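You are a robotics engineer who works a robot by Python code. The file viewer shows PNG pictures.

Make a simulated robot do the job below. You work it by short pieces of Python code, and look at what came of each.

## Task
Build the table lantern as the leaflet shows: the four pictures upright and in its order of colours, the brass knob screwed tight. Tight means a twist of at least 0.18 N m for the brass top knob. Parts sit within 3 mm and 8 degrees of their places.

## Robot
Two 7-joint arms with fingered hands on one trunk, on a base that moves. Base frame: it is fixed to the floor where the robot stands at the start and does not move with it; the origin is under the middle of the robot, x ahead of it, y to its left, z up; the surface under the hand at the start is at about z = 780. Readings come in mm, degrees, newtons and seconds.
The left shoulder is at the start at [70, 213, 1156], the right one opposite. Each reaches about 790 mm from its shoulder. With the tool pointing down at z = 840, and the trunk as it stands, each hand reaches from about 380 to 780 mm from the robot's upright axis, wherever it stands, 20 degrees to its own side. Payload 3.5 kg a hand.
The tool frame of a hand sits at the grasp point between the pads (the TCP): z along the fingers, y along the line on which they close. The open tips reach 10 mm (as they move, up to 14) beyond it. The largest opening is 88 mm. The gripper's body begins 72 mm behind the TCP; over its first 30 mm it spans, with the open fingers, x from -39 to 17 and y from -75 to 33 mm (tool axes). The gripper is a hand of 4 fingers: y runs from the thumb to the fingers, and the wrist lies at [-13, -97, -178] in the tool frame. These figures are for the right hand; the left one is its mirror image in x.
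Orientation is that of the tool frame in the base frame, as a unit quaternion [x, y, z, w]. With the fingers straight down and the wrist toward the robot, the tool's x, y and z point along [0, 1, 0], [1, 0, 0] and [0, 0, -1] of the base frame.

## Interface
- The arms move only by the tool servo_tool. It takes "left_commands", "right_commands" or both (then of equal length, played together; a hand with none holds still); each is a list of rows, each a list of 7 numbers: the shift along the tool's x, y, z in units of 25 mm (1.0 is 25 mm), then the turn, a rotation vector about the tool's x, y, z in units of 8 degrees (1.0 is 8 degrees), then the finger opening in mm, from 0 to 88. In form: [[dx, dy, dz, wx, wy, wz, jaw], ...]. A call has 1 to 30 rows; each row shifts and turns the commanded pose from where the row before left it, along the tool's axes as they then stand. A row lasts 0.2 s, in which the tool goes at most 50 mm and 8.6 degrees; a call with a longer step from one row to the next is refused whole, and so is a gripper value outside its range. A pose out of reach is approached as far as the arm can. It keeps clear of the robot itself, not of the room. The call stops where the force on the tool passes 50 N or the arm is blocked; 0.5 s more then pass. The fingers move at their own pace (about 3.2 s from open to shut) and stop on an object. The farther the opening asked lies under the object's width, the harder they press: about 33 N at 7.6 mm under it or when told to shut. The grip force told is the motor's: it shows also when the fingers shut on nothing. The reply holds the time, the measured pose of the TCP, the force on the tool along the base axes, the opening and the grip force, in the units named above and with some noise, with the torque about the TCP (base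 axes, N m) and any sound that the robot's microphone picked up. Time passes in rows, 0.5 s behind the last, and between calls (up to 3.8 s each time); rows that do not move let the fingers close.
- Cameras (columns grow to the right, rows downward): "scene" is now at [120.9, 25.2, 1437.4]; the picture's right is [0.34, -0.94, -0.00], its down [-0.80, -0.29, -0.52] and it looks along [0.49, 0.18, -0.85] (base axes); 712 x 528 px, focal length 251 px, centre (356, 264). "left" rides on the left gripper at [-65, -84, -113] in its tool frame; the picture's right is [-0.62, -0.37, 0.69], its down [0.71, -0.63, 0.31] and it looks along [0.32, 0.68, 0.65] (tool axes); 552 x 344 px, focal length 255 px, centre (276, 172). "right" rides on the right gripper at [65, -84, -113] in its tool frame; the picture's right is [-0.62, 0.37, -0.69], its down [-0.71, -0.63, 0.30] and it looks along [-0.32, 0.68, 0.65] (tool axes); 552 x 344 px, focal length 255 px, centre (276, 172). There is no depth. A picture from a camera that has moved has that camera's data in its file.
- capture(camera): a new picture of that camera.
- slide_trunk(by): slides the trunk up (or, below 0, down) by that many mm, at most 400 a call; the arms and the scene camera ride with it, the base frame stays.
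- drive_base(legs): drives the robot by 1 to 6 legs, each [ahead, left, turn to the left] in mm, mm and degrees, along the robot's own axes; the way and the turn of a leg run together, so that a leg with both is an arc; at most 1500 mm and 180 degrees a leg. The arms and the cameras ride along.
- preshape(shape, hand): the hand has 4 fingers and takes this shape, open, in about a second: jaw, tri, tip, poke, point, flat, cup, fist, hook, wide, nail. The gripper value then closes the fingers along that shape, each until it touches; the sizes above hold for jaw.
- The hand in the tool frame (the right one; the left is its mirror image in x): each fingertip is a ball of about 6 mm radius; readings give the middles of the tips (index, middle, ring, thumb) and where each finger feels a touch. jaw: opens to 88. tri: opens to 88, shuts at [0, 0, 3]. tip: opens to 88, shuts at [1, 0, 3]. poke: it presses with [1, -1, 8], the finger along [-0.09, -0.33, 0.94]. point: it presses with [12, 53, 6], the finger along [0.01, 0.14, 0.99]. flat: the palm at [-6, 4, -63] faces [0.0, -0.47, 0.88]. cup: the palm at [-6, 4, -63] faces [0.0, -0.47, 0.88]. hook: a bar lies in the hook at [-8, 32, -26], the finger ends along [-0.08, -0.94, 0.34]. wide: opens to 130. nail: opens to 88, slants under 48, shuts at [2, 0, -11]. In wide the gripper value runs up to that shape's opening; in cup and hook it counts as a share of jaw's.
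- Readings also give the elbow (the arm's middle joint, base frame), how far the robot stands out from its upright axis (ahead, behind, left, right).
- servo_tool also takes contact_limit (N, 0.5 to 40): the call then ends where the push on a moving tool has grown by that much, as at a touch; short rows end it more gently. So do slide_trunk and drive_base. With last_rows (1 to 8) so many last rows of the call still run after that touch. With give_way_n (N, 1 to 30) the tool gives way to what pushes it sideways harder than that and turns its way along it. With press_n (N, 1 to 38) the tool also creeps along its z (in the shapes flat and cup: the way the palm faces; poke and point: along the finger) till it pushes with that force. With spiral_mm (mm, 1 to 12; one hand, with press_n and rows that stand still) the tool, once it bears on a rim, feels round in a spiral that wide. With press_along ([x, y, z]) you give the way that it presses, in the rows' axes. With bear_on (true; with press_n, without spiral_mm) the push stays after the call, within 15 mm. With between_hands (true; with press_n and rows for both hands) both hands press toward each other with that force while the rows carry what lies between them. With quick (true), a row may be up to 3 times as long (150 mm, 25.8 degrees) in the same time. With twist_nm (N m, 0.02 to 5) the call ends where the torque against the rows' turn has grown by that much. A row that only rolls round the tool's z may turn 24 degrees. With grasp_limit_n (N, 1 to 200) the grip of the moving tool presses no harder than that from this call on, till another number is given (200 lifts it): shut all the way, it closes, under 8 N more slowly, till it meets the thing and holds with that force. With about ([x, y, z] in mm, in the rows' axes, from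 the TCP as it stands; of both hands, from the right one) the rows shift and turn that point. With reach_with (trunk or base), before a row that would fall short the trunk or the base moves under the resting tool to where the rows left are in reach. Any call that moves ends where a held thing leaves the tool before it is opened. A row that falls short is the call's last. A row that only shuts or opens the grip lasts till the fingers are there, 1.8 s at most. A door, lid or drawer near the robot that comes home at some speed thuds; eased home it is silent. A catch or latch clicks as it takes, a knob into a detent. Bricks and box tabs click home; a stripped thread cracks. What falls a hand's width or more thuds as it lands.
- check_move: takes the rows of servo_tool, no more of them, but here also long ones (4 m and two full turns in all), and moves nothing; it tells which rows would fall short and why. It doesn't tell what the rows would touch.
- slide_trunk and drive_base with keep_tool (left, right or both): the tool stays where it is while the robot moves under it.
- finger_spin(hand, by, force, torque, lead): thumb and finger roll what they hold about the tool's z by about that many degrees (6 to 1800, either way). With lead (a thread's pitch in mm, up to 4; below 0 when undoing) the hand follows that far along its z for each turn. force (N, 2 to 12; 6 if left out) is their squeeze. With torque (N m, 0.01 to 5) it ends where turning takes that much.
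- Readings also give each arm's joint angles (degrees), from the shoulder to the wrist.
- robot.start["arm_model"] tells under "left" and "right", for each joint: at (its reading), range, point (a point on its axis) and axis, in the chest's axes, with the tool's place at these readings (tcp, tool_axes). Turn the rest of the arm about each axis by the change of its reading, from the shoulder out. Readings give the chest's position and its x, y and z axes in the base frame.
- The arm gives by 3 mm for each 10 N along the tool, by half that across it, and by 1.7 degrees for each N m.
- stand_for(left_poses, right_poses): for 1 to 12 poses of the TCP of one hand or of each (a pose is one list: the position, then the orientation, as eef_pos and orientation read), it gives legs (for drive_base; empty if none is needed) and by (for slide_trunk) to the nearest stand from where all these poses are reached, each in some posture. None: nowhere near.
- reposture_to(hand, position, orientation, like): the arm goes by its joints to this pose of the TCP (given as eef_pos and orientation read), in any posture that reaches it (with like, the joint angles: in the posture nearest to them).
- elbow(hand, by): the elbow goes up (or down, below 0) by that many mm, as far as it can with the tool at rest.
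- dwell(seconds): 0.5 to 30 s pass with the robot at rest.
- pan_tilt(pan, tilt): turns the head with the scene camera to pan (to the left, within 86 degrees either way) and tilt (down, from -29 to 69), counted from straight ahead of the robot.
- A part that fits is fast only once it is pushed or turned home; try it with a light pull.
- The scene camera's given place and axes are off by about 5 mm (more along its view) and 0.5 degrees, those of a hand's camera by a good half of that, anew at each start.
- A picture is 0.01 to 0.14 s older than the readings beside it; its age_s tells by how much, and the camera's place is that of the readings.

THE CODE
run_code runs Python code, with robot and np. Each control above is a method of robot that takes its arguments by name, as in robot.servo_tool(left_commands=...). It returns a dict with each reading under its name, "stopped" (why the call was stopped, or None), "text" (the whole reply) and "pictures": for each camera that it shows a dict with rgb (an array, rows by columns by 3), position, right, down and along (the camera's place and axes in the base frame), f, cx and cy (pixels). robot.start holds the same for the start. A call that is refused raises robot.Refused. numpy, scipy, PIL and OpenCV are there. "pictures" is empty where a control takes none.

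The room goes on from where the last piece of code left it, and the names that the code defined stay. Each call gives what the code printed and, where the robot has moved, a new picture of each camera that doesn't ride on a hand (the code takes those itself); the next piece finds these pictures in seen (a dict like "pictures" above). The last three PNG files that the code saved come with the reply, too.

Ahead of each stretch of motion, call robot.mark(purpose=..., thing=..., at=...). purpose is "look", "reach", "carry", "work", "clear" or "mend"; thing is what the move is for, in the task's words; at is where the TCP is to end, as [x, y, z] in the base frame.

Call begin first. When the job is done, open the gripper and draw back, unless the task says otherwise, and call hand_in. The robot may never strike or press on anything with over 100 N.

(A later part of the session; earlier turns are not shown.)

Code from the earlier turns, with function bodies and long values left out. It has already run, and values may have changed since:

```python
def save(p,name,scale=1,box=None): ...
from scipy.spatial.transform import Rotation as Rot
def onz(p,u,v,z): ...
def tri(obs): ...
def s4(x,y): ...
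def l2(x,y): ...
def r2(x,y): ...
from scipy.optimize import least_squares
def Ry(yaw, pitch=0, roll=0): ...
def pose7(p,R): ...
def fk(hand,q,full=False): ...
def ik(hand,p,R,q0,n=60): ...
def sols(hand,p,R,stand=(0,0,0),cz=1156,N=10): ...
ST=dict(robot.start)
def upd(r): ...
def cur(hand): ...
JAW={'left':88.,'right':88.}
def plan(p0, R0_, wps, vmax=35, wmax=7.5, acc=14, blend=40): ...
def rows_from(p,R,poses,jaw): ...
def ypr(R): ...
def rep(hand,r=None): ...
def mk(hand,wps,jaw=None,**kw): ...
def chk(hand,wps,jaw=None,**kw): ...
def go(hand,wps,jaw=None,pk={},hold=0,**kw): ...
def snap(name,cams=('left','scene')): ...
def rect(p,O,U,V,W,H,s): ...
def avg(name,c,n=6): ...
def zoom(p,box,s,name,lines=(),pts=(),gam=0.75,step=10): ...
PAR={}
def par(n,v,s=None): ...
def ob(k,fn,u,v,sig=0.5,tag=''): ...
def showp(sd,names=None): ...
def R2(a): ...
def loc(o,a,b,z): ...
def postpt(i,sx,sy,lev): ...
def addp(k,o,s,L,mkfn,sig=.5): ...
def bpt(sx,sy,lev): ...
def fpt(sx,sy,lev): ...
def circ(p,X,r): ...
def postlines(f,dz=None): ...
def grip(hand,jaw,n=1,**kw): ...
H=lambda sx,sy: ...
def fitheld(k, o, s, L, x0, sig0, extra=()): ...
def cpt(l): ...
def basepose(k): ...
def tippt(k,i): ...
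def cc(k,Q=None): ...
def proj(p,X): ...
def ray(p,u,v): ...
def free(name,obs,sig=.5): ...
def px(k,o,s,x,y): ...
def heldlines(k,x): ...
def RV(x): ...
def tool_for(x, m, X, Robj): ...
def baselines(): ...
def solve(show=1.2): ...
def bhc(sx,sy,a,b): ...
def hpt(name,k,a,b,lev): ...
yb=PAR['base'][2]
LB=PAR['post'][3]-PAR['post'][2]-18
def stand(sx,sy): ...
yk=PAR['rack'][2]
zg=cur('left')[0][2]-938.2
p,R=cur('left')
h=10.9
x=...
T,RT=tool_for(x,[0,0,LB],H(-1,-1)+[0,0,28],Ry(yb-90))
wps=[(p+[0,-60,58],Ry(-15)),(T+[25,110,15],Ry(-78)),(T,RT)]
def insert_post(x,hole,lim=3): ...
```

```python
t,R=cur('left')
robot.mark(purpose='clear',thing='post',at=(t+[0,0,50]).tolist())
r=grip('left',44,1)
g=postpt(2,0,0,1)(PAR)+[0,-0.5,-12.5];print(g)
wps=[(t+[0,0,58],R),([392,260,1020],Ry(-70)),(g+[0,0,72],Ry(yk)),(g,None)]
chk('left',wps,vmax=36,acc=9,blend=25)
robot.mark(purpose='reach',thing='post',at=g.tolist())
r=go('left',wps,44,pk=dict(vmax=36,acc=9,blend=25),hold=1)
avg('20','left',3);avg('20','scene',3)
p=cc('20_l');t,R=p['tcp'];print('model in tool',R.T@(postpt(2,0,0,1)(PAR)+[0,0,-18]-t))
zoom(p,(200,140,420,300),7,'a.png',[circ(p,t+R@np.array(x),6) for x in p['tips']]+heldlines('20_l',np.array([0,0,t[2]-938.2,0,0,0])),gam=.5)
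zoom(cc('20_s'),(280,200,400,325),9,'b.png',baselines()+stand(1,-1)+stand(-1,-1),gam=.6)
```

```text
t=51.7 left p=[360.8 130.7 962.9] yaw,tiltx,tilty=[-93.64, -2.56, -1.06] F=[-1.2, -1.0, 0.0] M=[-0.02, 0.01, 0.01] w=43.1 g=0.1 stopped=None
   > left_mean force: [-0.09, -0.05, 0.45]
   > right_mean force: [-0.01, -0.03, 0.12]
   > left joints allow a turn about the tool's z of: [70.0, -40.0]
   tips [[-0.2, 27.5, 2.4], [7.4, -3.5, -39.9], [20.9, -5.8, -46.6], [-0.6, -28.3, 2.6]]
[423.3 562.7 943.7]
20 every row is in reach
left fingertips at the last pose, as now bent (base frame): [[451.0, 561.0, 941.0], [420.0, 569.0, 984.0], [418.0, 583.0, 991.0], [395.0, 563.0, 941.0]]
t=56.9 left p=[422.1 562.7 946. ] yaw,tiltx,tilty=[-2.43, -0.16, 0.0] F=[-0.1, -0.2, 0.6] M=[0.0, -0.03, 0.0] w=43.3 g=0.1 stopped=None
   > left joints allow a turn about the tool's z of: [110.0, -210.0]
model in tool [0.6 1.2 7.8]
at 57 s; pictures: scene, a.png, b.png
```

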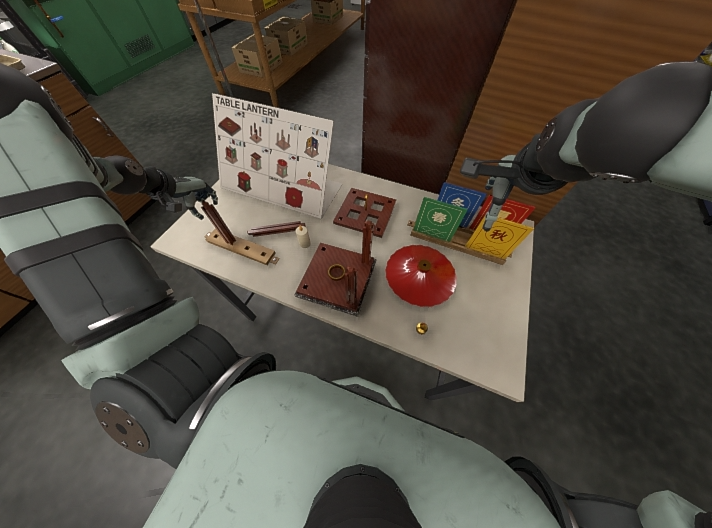

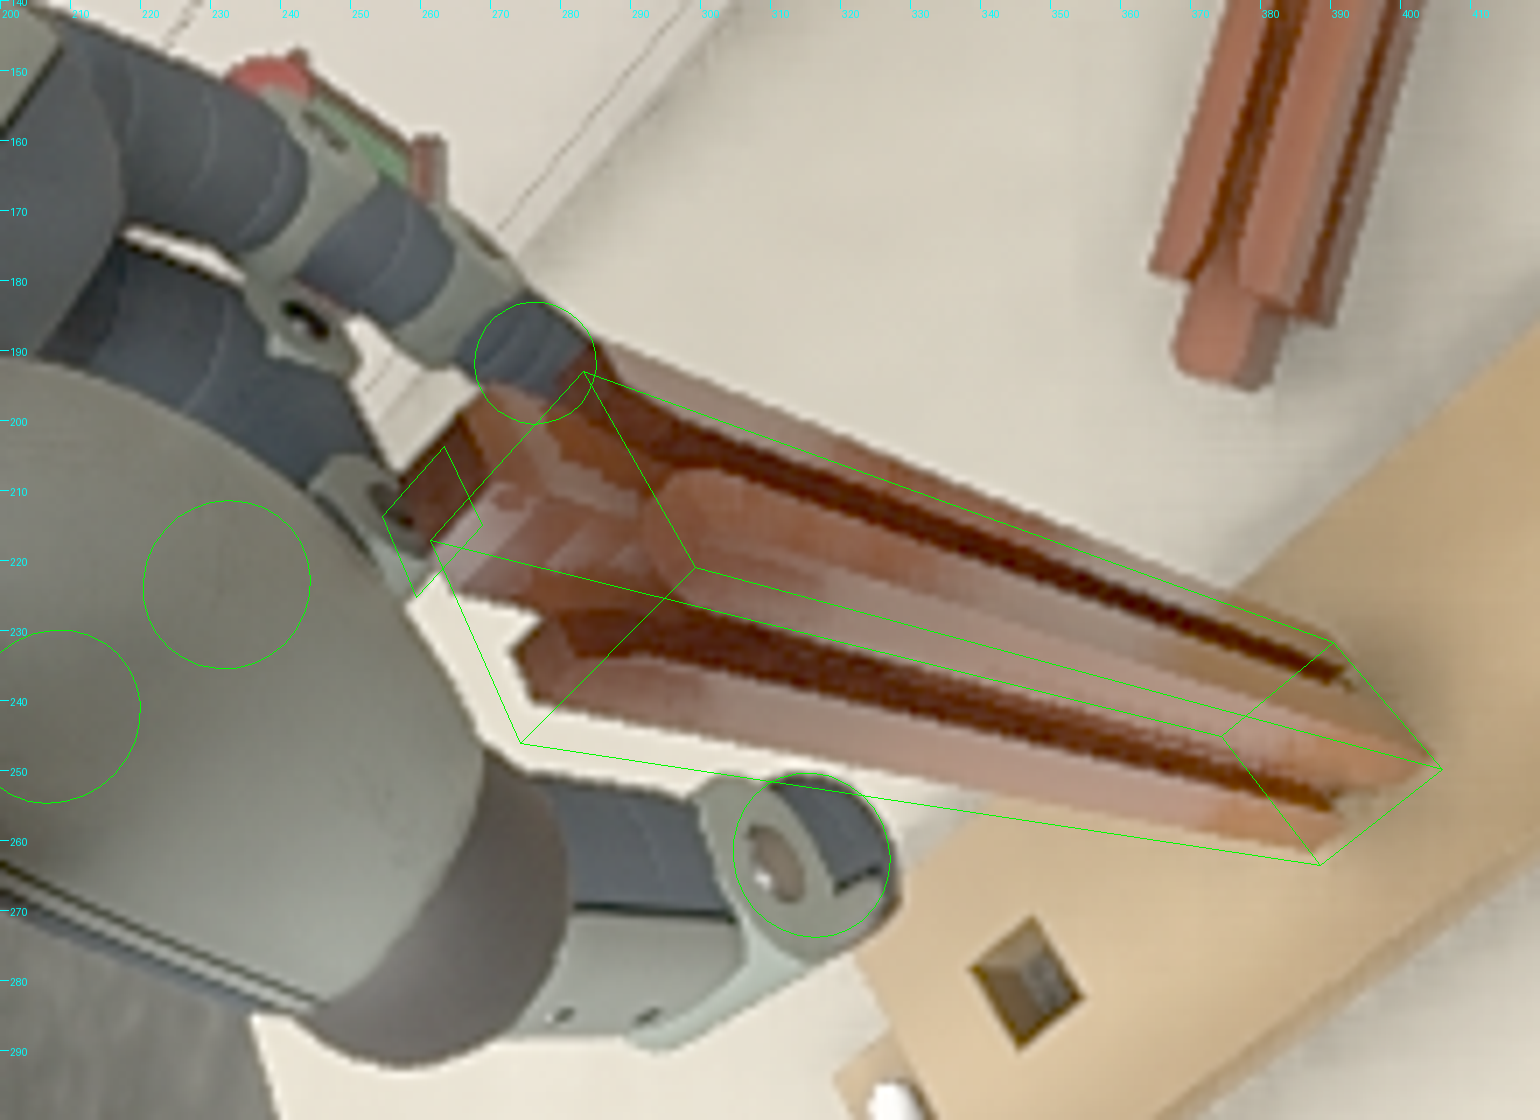

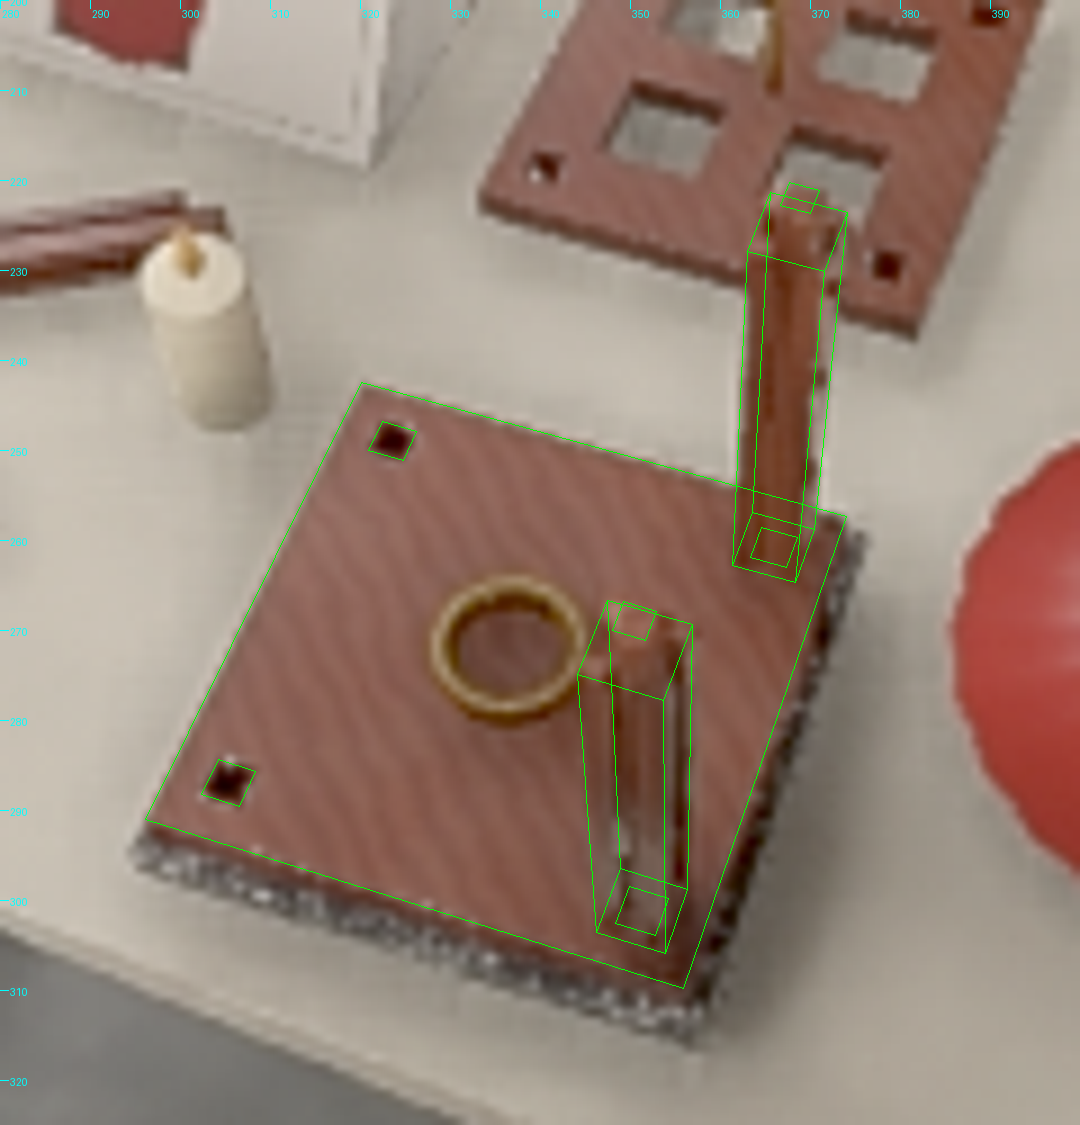

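```python
rows=[[-0.5/25,1.5/25,0.5/25,0,0,0,44]]+[[0,0,0,0,0,0,0]]*4
JAW['left']=0
r=upd(robot.servo_tool(left_commands=rows,grasp_limit_n=8));rep('left',r);print(ST['left_fingertips'])
zg=cur('left')[0][2]-938.2
FO=[(px('20_l',(200,140),7,1148,271),(1,1,1)),(px('20_l',(200,140),7,1289,308),(-1,1,1)),(px('20_l',(200,140),7,1333,327),(-1,1,-1)),
(px('6_l',(360,155),8,266,1126),(1,1,1)),(px('6_l',(360,155),8,416,1136),(-1,1,1)),(px('6_l',(360,155),8,464,1132),(-1,1,-1)),(px('6_l',(360,155),8,140,147),(1,-1,1)),(px('6_l',(360,155),8,308,147),(-1,-1,-1)),
(px('7_l',(200,100),5,655,139),(1,-1,1)),(px('7_l',(200,100),5,765,174),(-1,-1,-1))]
rr=least_squares(lambda o:np.concatenate([proj(cc(k),loc(o,a*10.9,b*81.1,o[3]+c*10.9))-[u,v] for (k,u,v),(a,b,c) in FO]),[535,450,25,791]);FP=rr.x;print(FP,rr.fun)
def RH(phi,roll=90,side=1): return Rot.from_euler('z',phi,degrees=True).as_matrix()@np.array([[0,0,1],[0,1,0],[-1,0,0.]])
for hole in [(1,1),(-1,1)]:
  for z in [915,960]:
    print(hole,z)
    for s in sols('left',np.r_[H(*hole)[:2],z],RH(yb-90)): print('   ',s[0],round(s[1]),s[2],s[3])
print('pick')
for s in sols('left',loc(FP,0,-20,793),Ry(FP[2])): print('   ',s[0],round(s[1]),s[2],s[3])
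```

```text
t=59.3 left p=[425.  562.7 944.4] yaw,tiltx,tilty=[-2.43, -0.16, 0.0] F=[0.0, 0.5, -0.4] M=[0.0, 0.0, 0.01] w=19.4 g=7.7 stopped=None
   > left_mean force: [-0.03, 0.05, -0.25]
   > left_touch: [[-1.2, 11.7, 3.2], -, -, [-0.5, -10.0, 2.0]]
   > right_mean force: [-0.08, 0.22, -0.09]
   > left joints allow a turn about the tool's z of: [110.0, -210.0]
[[-1.4, 14.8, 2.8], [7.2, -2.5, -46.8], [20.7, -6.2, -51.7], [0.1, -15.0, 2.1]]
[524.3 456.6  31.  788.6] [ 0.   1.1 -1.7 -1.  -0.1  1.4  0.3 -0.5  0.6 -0.5  0.7 -0.5 -0.1 -0.7 -0.2  0.  -0.1  0.2  0.2 -0.1]
(1, 1) 915
    [ 66.   67.   57.5  81.  -54.1 -34.9  -2. ] 30 [ 189.5  474.6 1086.6] 0
    [ 44.1  70.7  91.7  84.6 -34.6 -40.5 -13.2] 49 [ 157.5  481.5 1067.7] 3
(1, 1) 960
    [ 85.4  70.5  41.   89.2 -52.7 -31.9  -0.9] 31 [ 184.4  484.2 1125.7] 0
    [ 52.6  76.5  87.8  92.4 -30.9 -37.6 -12.1] 52 [ 146.6  492.6 1096.9] 2
(-1, 1) 915
    [130.8 103.5  -0.9 109.6 -23.1 -42.8 -33. ] 34 [  36.5  499.3 1089.1] 0
    [ -20.    28.7 -142.1  104.1   73.3  -31.1  -68.6] 5 [  6.6 370.  913.3] 1
    [ 62.3  86.1  50.7 107.2 -51.2 -38.2 -22.6] 33 [  99.1  505.3 1120.6] 2
    [-27.6  85.5 147.  108.3 -40.7 -40.4 -26.4] 0 [  73.5  505.4 1110.8] 4
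    [134.  117.6  12.5 110.1   4.3 -43.8 -43.7] 29 [  -4.6  476.9 1044.8] 8
    [ 78.   84.3  32.7 106.8 -54.9 -37.2 -21.3] 29 [ 108.7  504.5 1123.5] 9
(-1, 1) 960
    [133.1  78.3 -24.7 113.8 -61.5 -33.6 -17.7] 22 [ 122.9  503.9 1170.2] 0
    [125.5 117.9  26.3 117.1   6.2 -41.  -38.5] 27 [ -17.8  479.4 1061.7] 4
    [ -21.5   30.8 -138.2  112.9   69.6  -31.3  -57.4] 9 [  1.2 380.  921.7] 8
pick
    [108.3  11.  -25.7  89.4 -10.   16.3  19.4] 34 [ 350.7  280.8 1222.8] 0
    [ 85.8  63.5  67.7  86.5  40.1  29.5 -42.2] 44 [ 224.2  464.7 1134.5] 2
    [  60.1  -16.1 -105.6   84.5  -50.8   43.2   81.8] 7 [ 326.7  157.3 1018.8] 4
    [ 70.1  65.4  90.5  85.8  44.4  33.6 -49.7] 40 [ 210.4  468.7 1106.4] 7
at 59 s; pictures: scene
```

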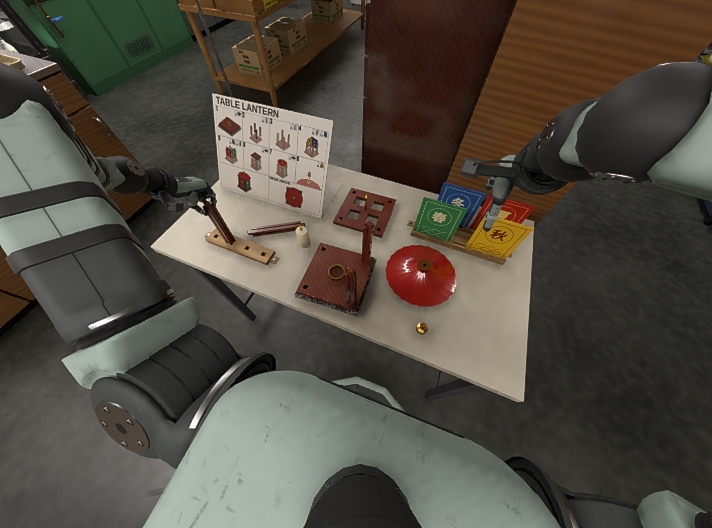

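```python
robot.mark(purpose='carry',thing='post',at=(H(-1,1)+[0,0,151]).tolist())
p,R=cur('left');x=np.array([-1,1,zg,0.5,1,0])
T,RT=tool_for(x,[0,0,LB],H(-1,1)+[0,0,28],Ry(yb-90))
r=go('left',[(p+[0,0,24],R)],pk=dict(vmax=10,acc=6))
wps=[(p+[-8,-55,56],Ry(-15)),(T+[12,60,12],Ry(-78)),(T,RT)]
chk('left',wps,vmax=26,acc=5)
assert ST['left_gripper_force']>4 and ST['left_width']>17
r=go('left',wps,pk=dict(vmax=26,acc=5),hold=1);print(ST['left_fingertips'],ST['left_joint angles'])
avg('21','left',3);avg('21','scene',3)
zoom(cc('21_l'),(240,175,440,305),8,'a.png',baselines()+heldlines('21_l',x),gam=.6)
zoom(cc('21_s'),(265,225,335,305),14,'b.png',baselines()+heldlines('21_l',x),gam=.6)
```

```text
t=60.5 left p=[423.2 561.4 967.1] yaw,tiltx,tilty=[-2.43, -0.24, 0.09] F=[-0.2, -0.7, -0.9] M=[0.0, -0.02, 0.0] w=19.2 g=8.1 stopped=None
   > left_touch: [[-0.5, 11.2, 2.7], -, -, [0.5, -9.4, 1.8]]
   > left joints allow a turn about the tool's z of: [60.0, -210.0]
19 every row is in reach
left fingertips at the last pose, as now bent (base frame): [[356.0, 249.0, 988.0], [364.0, 267.0, 1040.0], [378.0, 270.0, 1045.0], [356.0, 279.0, 989.0]]
t=64.8 left p=[358.2 265.1 991.2] yaw,tiltx,tilty=[-88.16, -0.91, -0.59] F=[0.5, 0.1, -0.4] M=[0.03, -0.01, 0.0] w=19.5 g=8.2 stopped=None
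   > left_touch: [[-0.8, 12.5, 2.9], -, -, [-1.4, -10.0, 2.5]]
   > left joints allow a turn about the tool's z of: [80.0, -50.0]
[[-1.4, 14.8, 2.8], [6.3, -1.8, -49.1], [21.6, -2.4, -54.8], [-1.6, -15.2, 2.1]] [143.7, 4.5, -44.7, 119.9, -68.1, -37.9, -91.5]
at 65 s; pictures: scene, a.png, b.png
```

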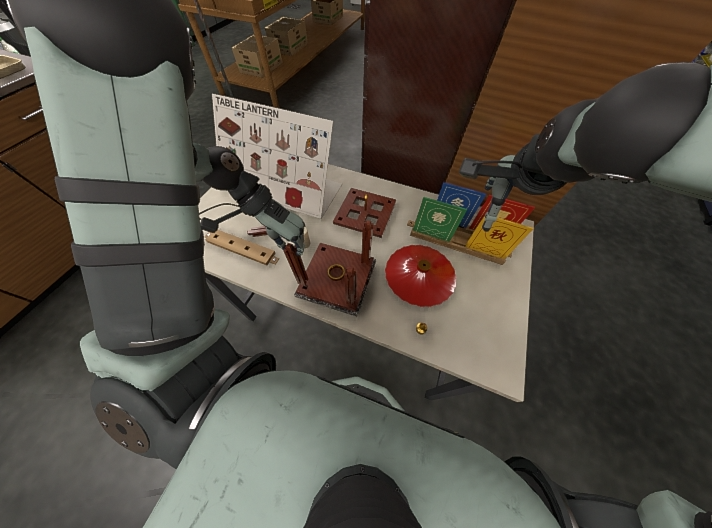

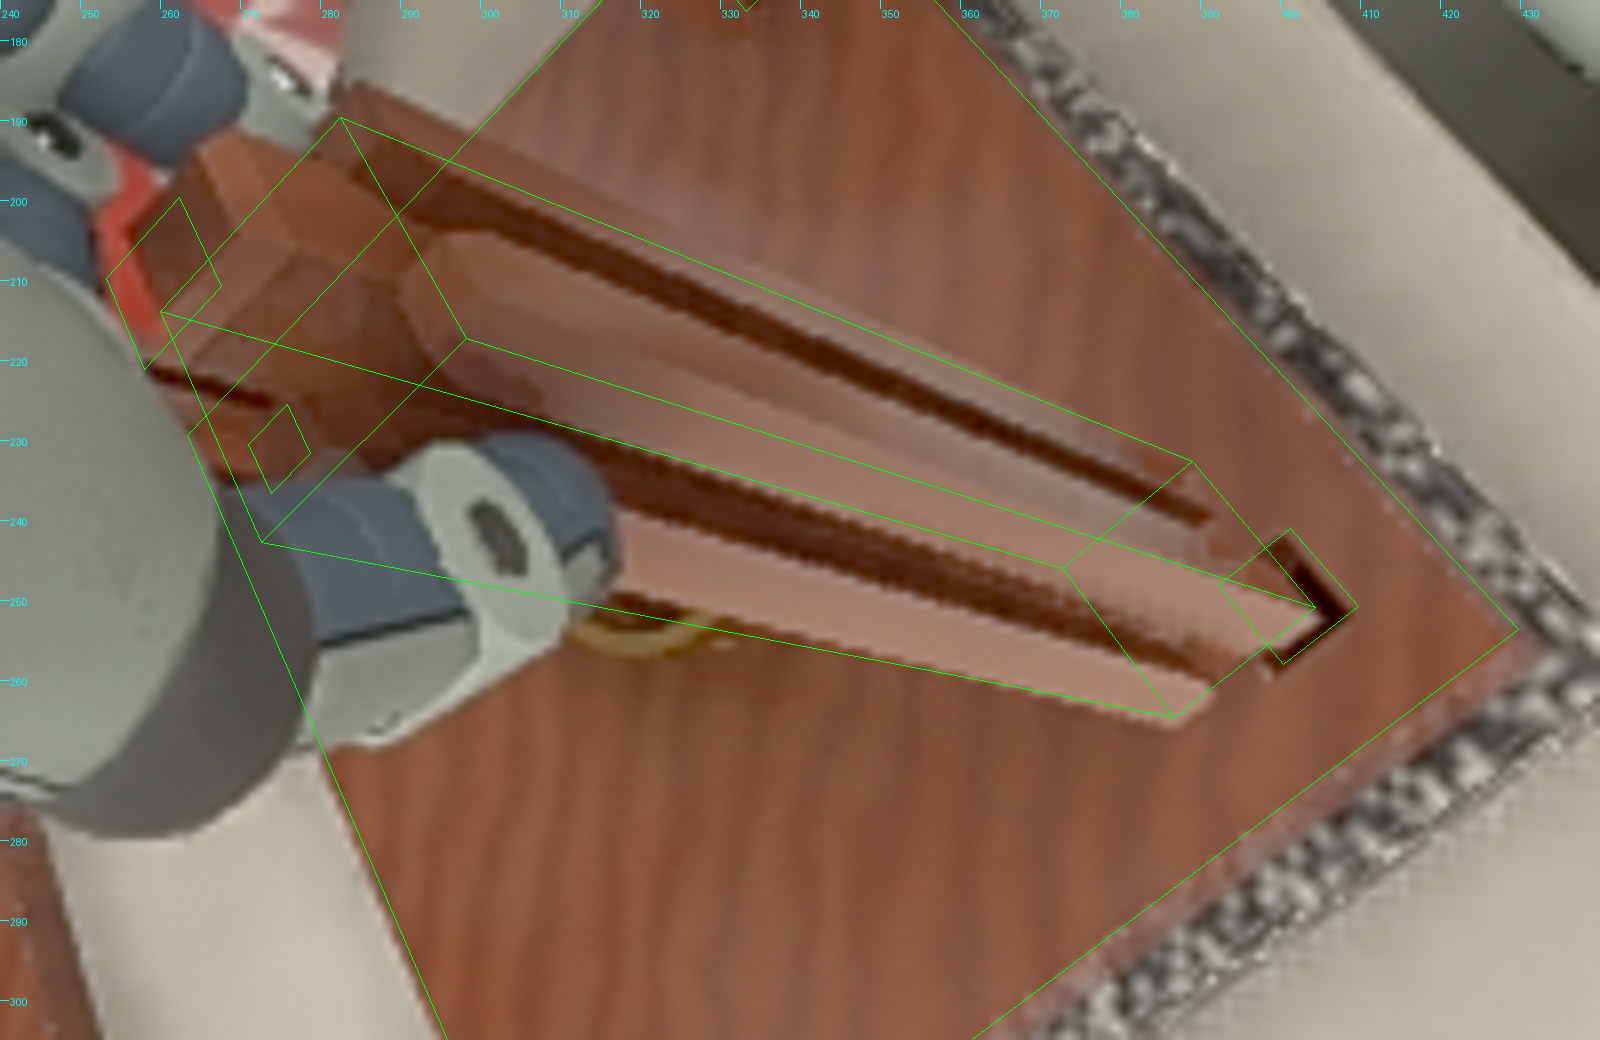

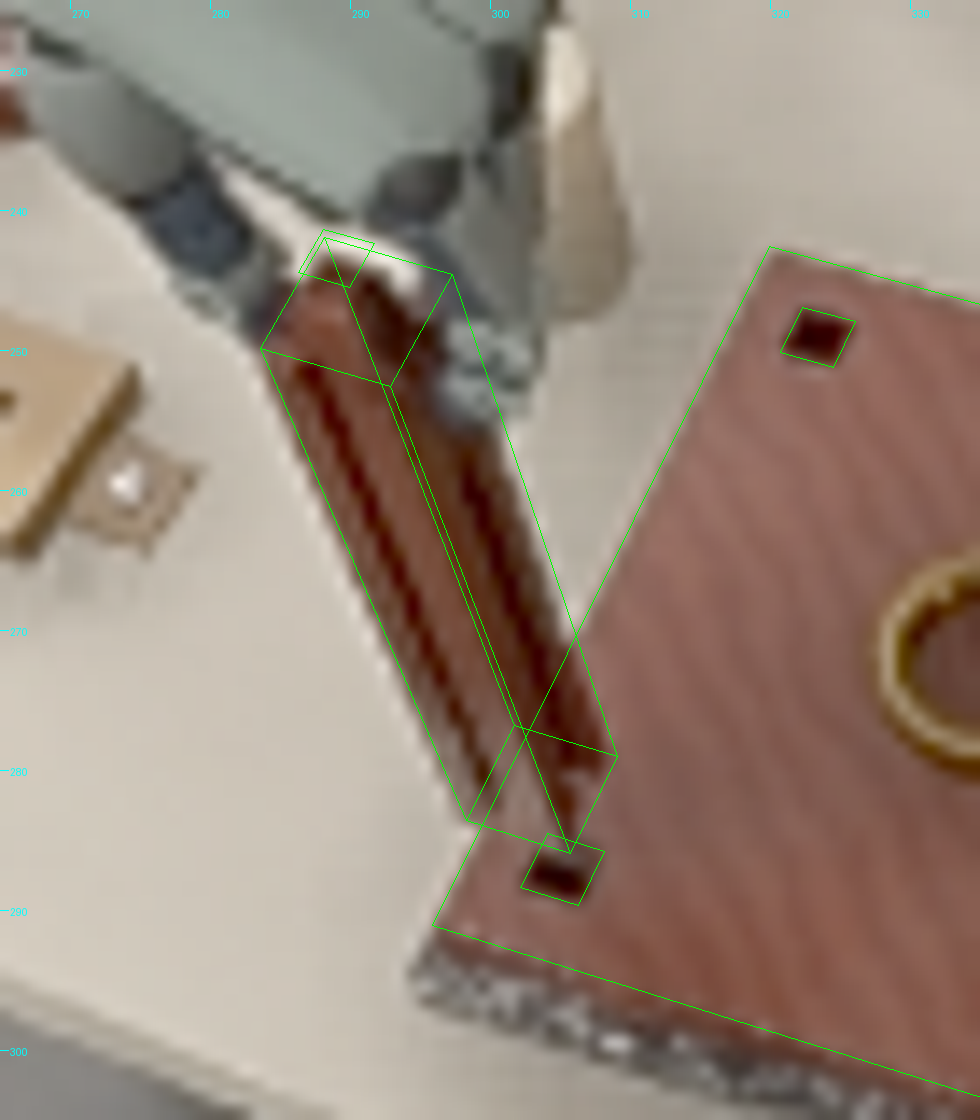

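```python
x=fitheld('21_l',(240,175),8,[((-h,h,-18),356,78),((-h,-h,-18),478,297),((-h,-h,LB),1322,613),((h,-h,LB),1178,729)],np.r_[-1,0.8,zg,0,0,0],np.array([5,1,2,5,5,10.]))
hc=onz(cc('21_l'),240+(1288+1273)/16,175+(533+677)/16,PAR['base'][3]);print(hc,H(-1,1))
T,RT=tool_for(x,[0,0,LB],hc+[0,0,19],Ry(yb-90));print(T,ypr(RT))
r=go('left',[(T,RT),(T-[0,0,22],RT)],pk=dict(vmax=3,acc=3,blend=1,wmax=1),contact_limit=3)
avg('22','left',3);avg('22','scene',3)
zoom(cc('22_l'),(240,175,440,305),7,'a.png',baselines()+heldlines('22_l',x),gam=.6)
zoom(cc('22_s'),(265,225,335,305),12,'b.png',baselines()+stand(-1,1),gam=.6)
```

```text
held [-4.0, 1.24, 4.61, 1.24, 2.1, 0.06] res [-0.2, 0.2, 0.2, -0.1, -0.1, 0.5, 0.1, -0.4]
[355.6 263.9 811.8] [354.1 263.5 811.8]
[359.7 265.4 979.5] [-87.8  -2.   -1.3]
t=67.9 left p=[357.8 264.6 960.4] yaw,tiltx,tilty=[-87.57, -1.57, -1.52] F=[-0.7, 0.1, 0.3] M=[0.02, 0.0, 0.02] w=19.6 g=8.1 stopped=stopped in row 12 (left hand): the force on the tool changed by as much as was asked; the commanded pose now lies on the row's line, as far along as the tool got
   > left_touch: [[-0.8, 12.2, 2.7], -, -, [-1.6, -10.0, 2.4]]
   > left joints allow a turn about the tool's z of: [90.0, -60.0]
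   > stopped in row 12 (left hand): the force on the tool changed by as much as was asked; the commanded pose now lies on the row's line, as far along as the tool got
at 68 s; pictures: scene, a.png, b.png
```

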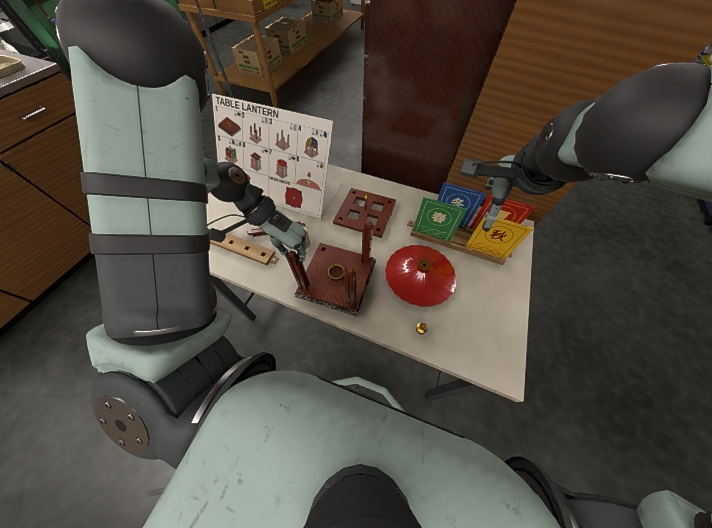

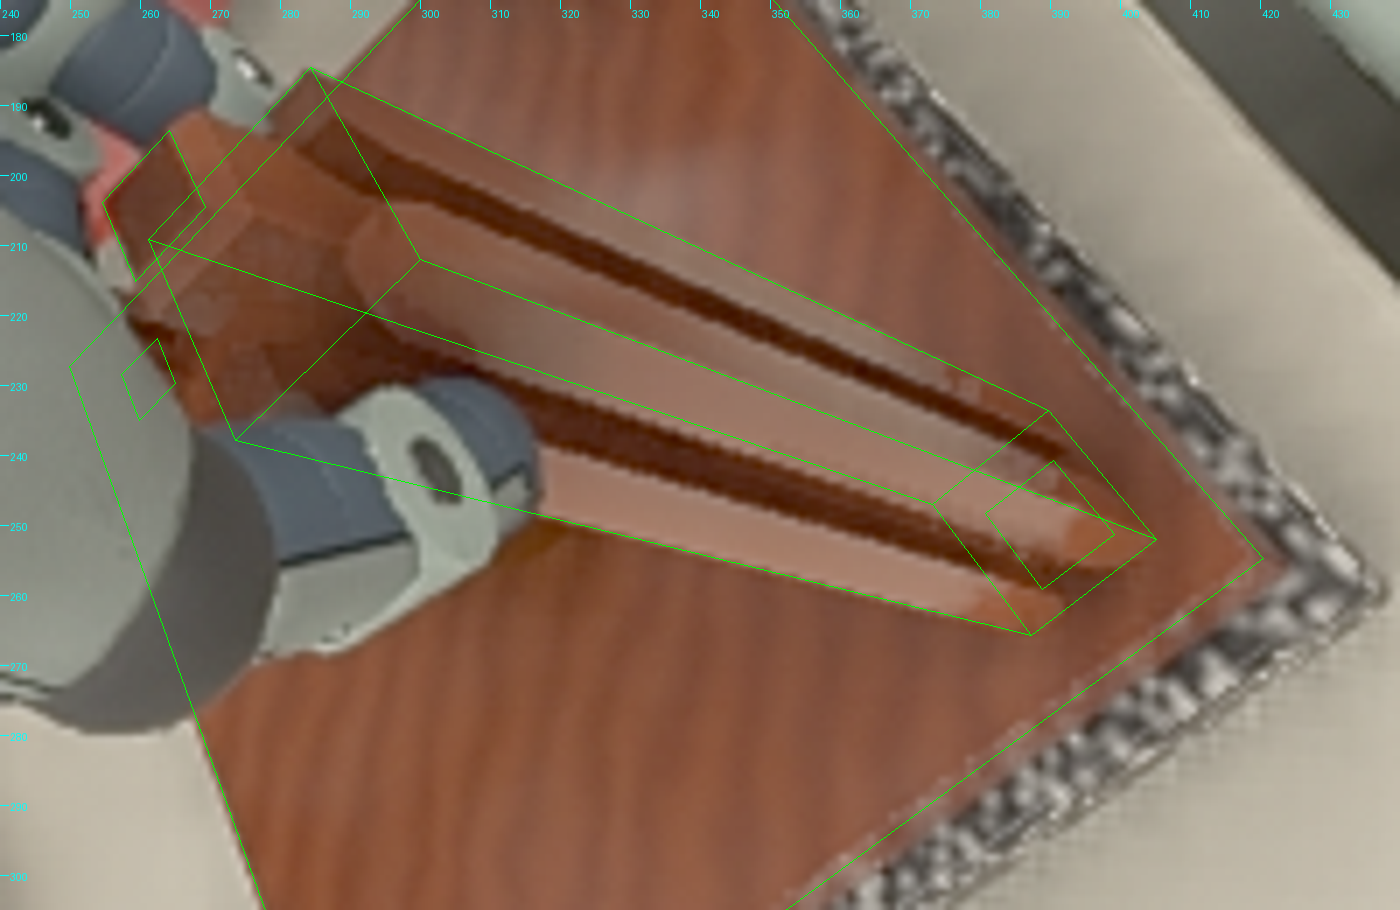

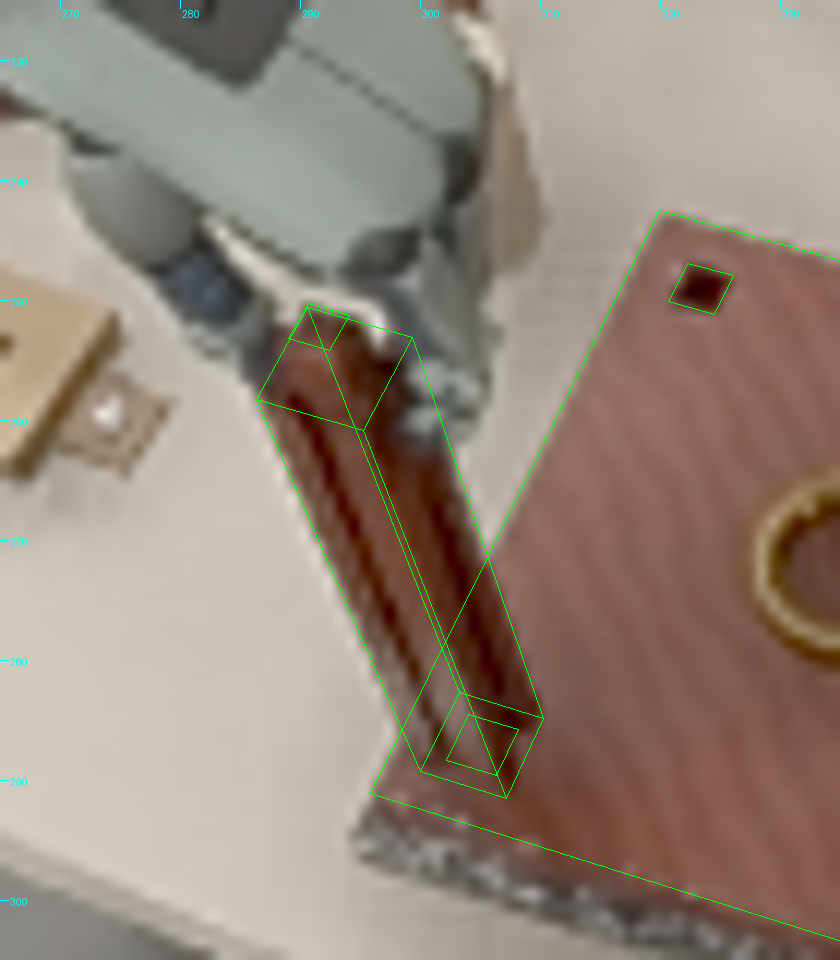

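```python
t,R=cur('left')
robot.mark(purpose='clear',thing='post',at=(t+[0,0,50]).tolist())
r=grip('left',44,1)
g=loc(FP,0,-42,793);print(g)
wps=[(t+[0,0,58],R),([470,370,1005],Ry(-20)),(g+[0,0,75],Ry(FP[2]))]
chk('left',wps+[(g,None)],vmax=36,acc=9,blend=25)
robot.mark(purpose='mend',thing='fallen post',at=g.tolist())
r=go('left',wps,44,pk=dict(vmax=36,acc=9,blend=25))
r=upd(robot.preshape(shape='tri',hand='left'));rep('left',r);print(ST['left_joint angles'])
avg('23','left',3);avg('23','scene',3)
def lying(o): return postlines(lambda a,b,l:loc(o,a*[10.9,10.9,4.2][l],[81.1,-81.1,-95][l],o[3]+b*[10.9,10.9,4.2][l]))
zoom(cc('23_l'),(240,100,520,344),5,'a.png',lying(FP),gam=.6)
```

```text
t=69.5 left p=[357.6 264.6 960.3] yaw,tiltx,tilty=[-87.57, -1.57, -1.52] F=[0.6, 0.3, -0.4] M=[0.01, -0.01, 0.03] w=43.7 g=0.0 stopped=None
   > left_mean force: [0.14, -0.19, 0.24]
   > right_mean force: [0.16, 0.02, 0.04]
   > left joints allow a turn about the tool's z of: [90.0, -60.0]
   tips [[-0.6, 28.3, 3.1], [8.5, -3.2, -40.6], [21.2, -5.9, -47.0], [-0.2, -29.1, 2.6]]
[545.9 420.6 793. ]
24 every row is in reach
left fingertips at the last pose, as now bent (base frame): [[569.0, 436.0, 789.0], [539.0, 427.0, 832.0], [529.0, 436.0, 840.0], [520.0, 406.0, 789.0]]
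t=74.3 left p=[544.9 420.3 866.6] yaw,tiltx,tilty=[30.92, -0.31, -0.09] F=[0.7, -0.7, -0.9] M=[0.0, 0.0, 0.0] w=44.0 g=0.1 stopped=None
   > left joints allow a turn about the tool's z of: [90.0, -120.0]
t=75.2 left p=[545.  420.3 867.1] yaw,tiltx,tilty=[30.92, -0.31, -0.09] F=[0.4, 0.1, 0.0] M=[-0.01, 0.03, -0.02] w=84.6 g=0.1 stopped=None
[121.5, 6.1, -27.5, 97.3, -9.9, 10.3, 18.9]
at 75 s; pictures: scene, a.png
```

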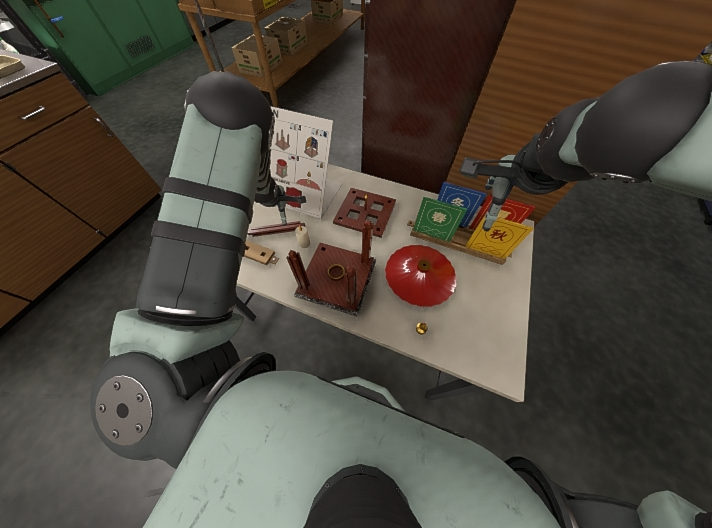

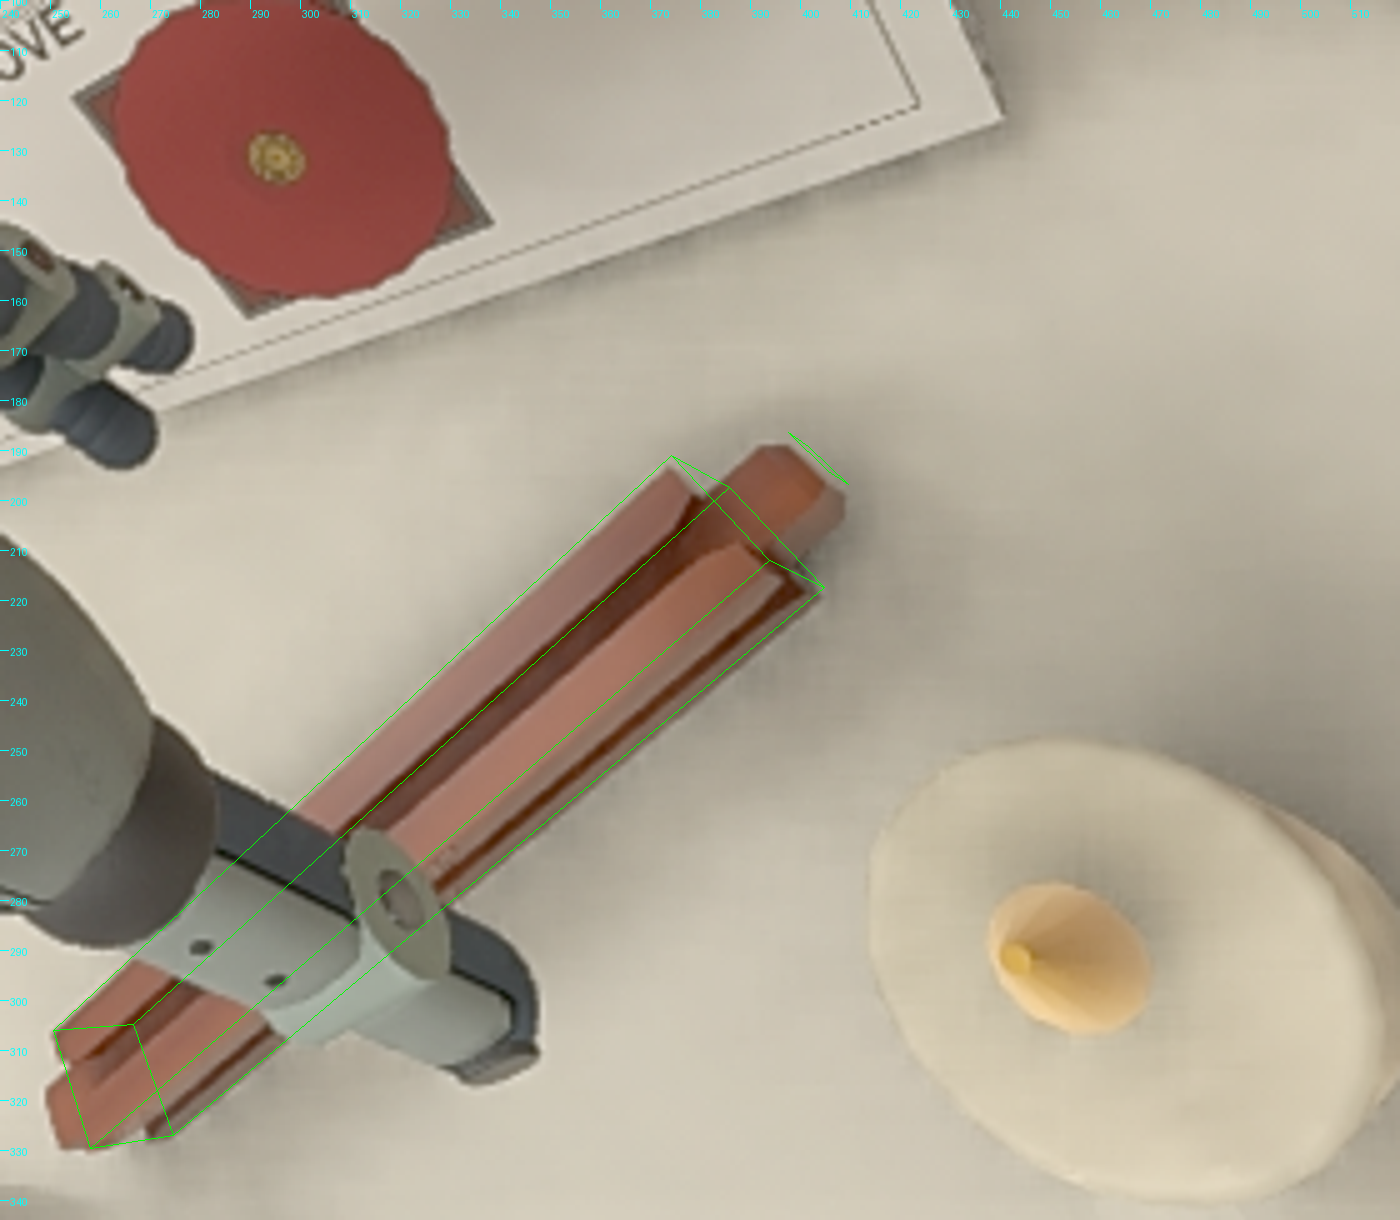

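```python
FO+=[(px('23_l',(240,100),5,668,466),(1,-1,1)),(px('23_l',(240,100),5,770,560),(-1,-1,1)),(px('23_l',(240,100),5,824,594),(-1,-1,-1)),(px('23_l',(240,100),5,52,1031),(1,1,1))]
rr=least_squares(lambda o:np.concatenate([proj(cc(k),loc(o,a*10.9,b*81.1,o[3]+c*10.9))-[u,v] for (k,u,v),(a,b,c) in FO]),[535,450,25,791]);FP=rr.x;print(FP,rr.fun)
g=loc(FP,0,-42,FP[3]+3.3);print(g)
r=go('left',[(g+[0,0,10],Ry(FP[2]))],44,pk=dict(vmax=14,acc=6))
r=go('left',[(g,Ry(FP[2]))],44,pk=dict(vmax=4,acc=4),contact_limit=3)
avg('24','left',2)
r=grip('left',0,4,grasp_limit_n=8)
avg('25','left',2)
p=cc('25_l');t,R=p['tcp']
zoom(cc('24_l'),(160,80,480,344),4,'a.png',lying(FP),gam=.6)
zoom(p,(160,80,480,344),4,'b.png',lying(FP)+[circ(p,t+R@np.array(x),6) for x in p['tips']],gam=.6)
```

```text
[523.9 456.6  30.8 789.1] [-0.1  1.2 -1.9 -0.9 -0.2  1.5  0.4 -0.3  0.7 -0.2  0.7 -0.2  0.1 -0.8  0.1 -0.  -0.   0.2  0.4 -0.   0.6 -1.5 -0.2  0.9  0.  -0.6 -0.1  0.3]
[545.4 420.6 792.4]
t=77.1 left p=[545.7 420.5 803.5] yaw,tiltx,tilty=[31.02, 0.1, -0.06] F=[0.0, -0.1, -0.7] M=[0.0, -0.03, 0.05] w=43.0 g=0.1 stopped=None
   > left joints allow a turn about the tool's z of: [80.0, -110.0]
t=78.2 left p=[544.7 422.7 791.8] yaw,tiltx,tilty=[30.41, -0.13, 0.47] F=[-0.6, 0.3, -0.4] M=[-0.01, 0.01, 0.0] w=43.0 g=0.0 stopped=None
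   > left joints allow a turn about the tool's z of: [80.0, -100.0]
t=80.5 left p=[544.7 422.7 792.3] yaw,tiltx,tilty=[30.41, -0.13, 0.47] F=[-0.5, -0.5, 0.2] M=[-0.03, 0.04, 0.01] w=17.1 g=8.1 stopped=None
   > left_mean force: [-0.11, -0.07, 0.29]
   > left_touch: [[-6.6, 8.6, 3.8], [6.9, 8.4, 3.5], -, [0.0, -12.5, 4.2]]
   > right_mean force: [-0.07, -0.01, -0.11]
   > left joints allow a turn about the tool's z of: [80.0, -100.0]
   tips [[-6.7, 13.0, 2.7], [6.9, 12.8, 2.9], [21.4, -6.1, -51.6], [-0.5, -17.4, 2.4]]
at 81 s; pictures: scene, a.png, b.png
```

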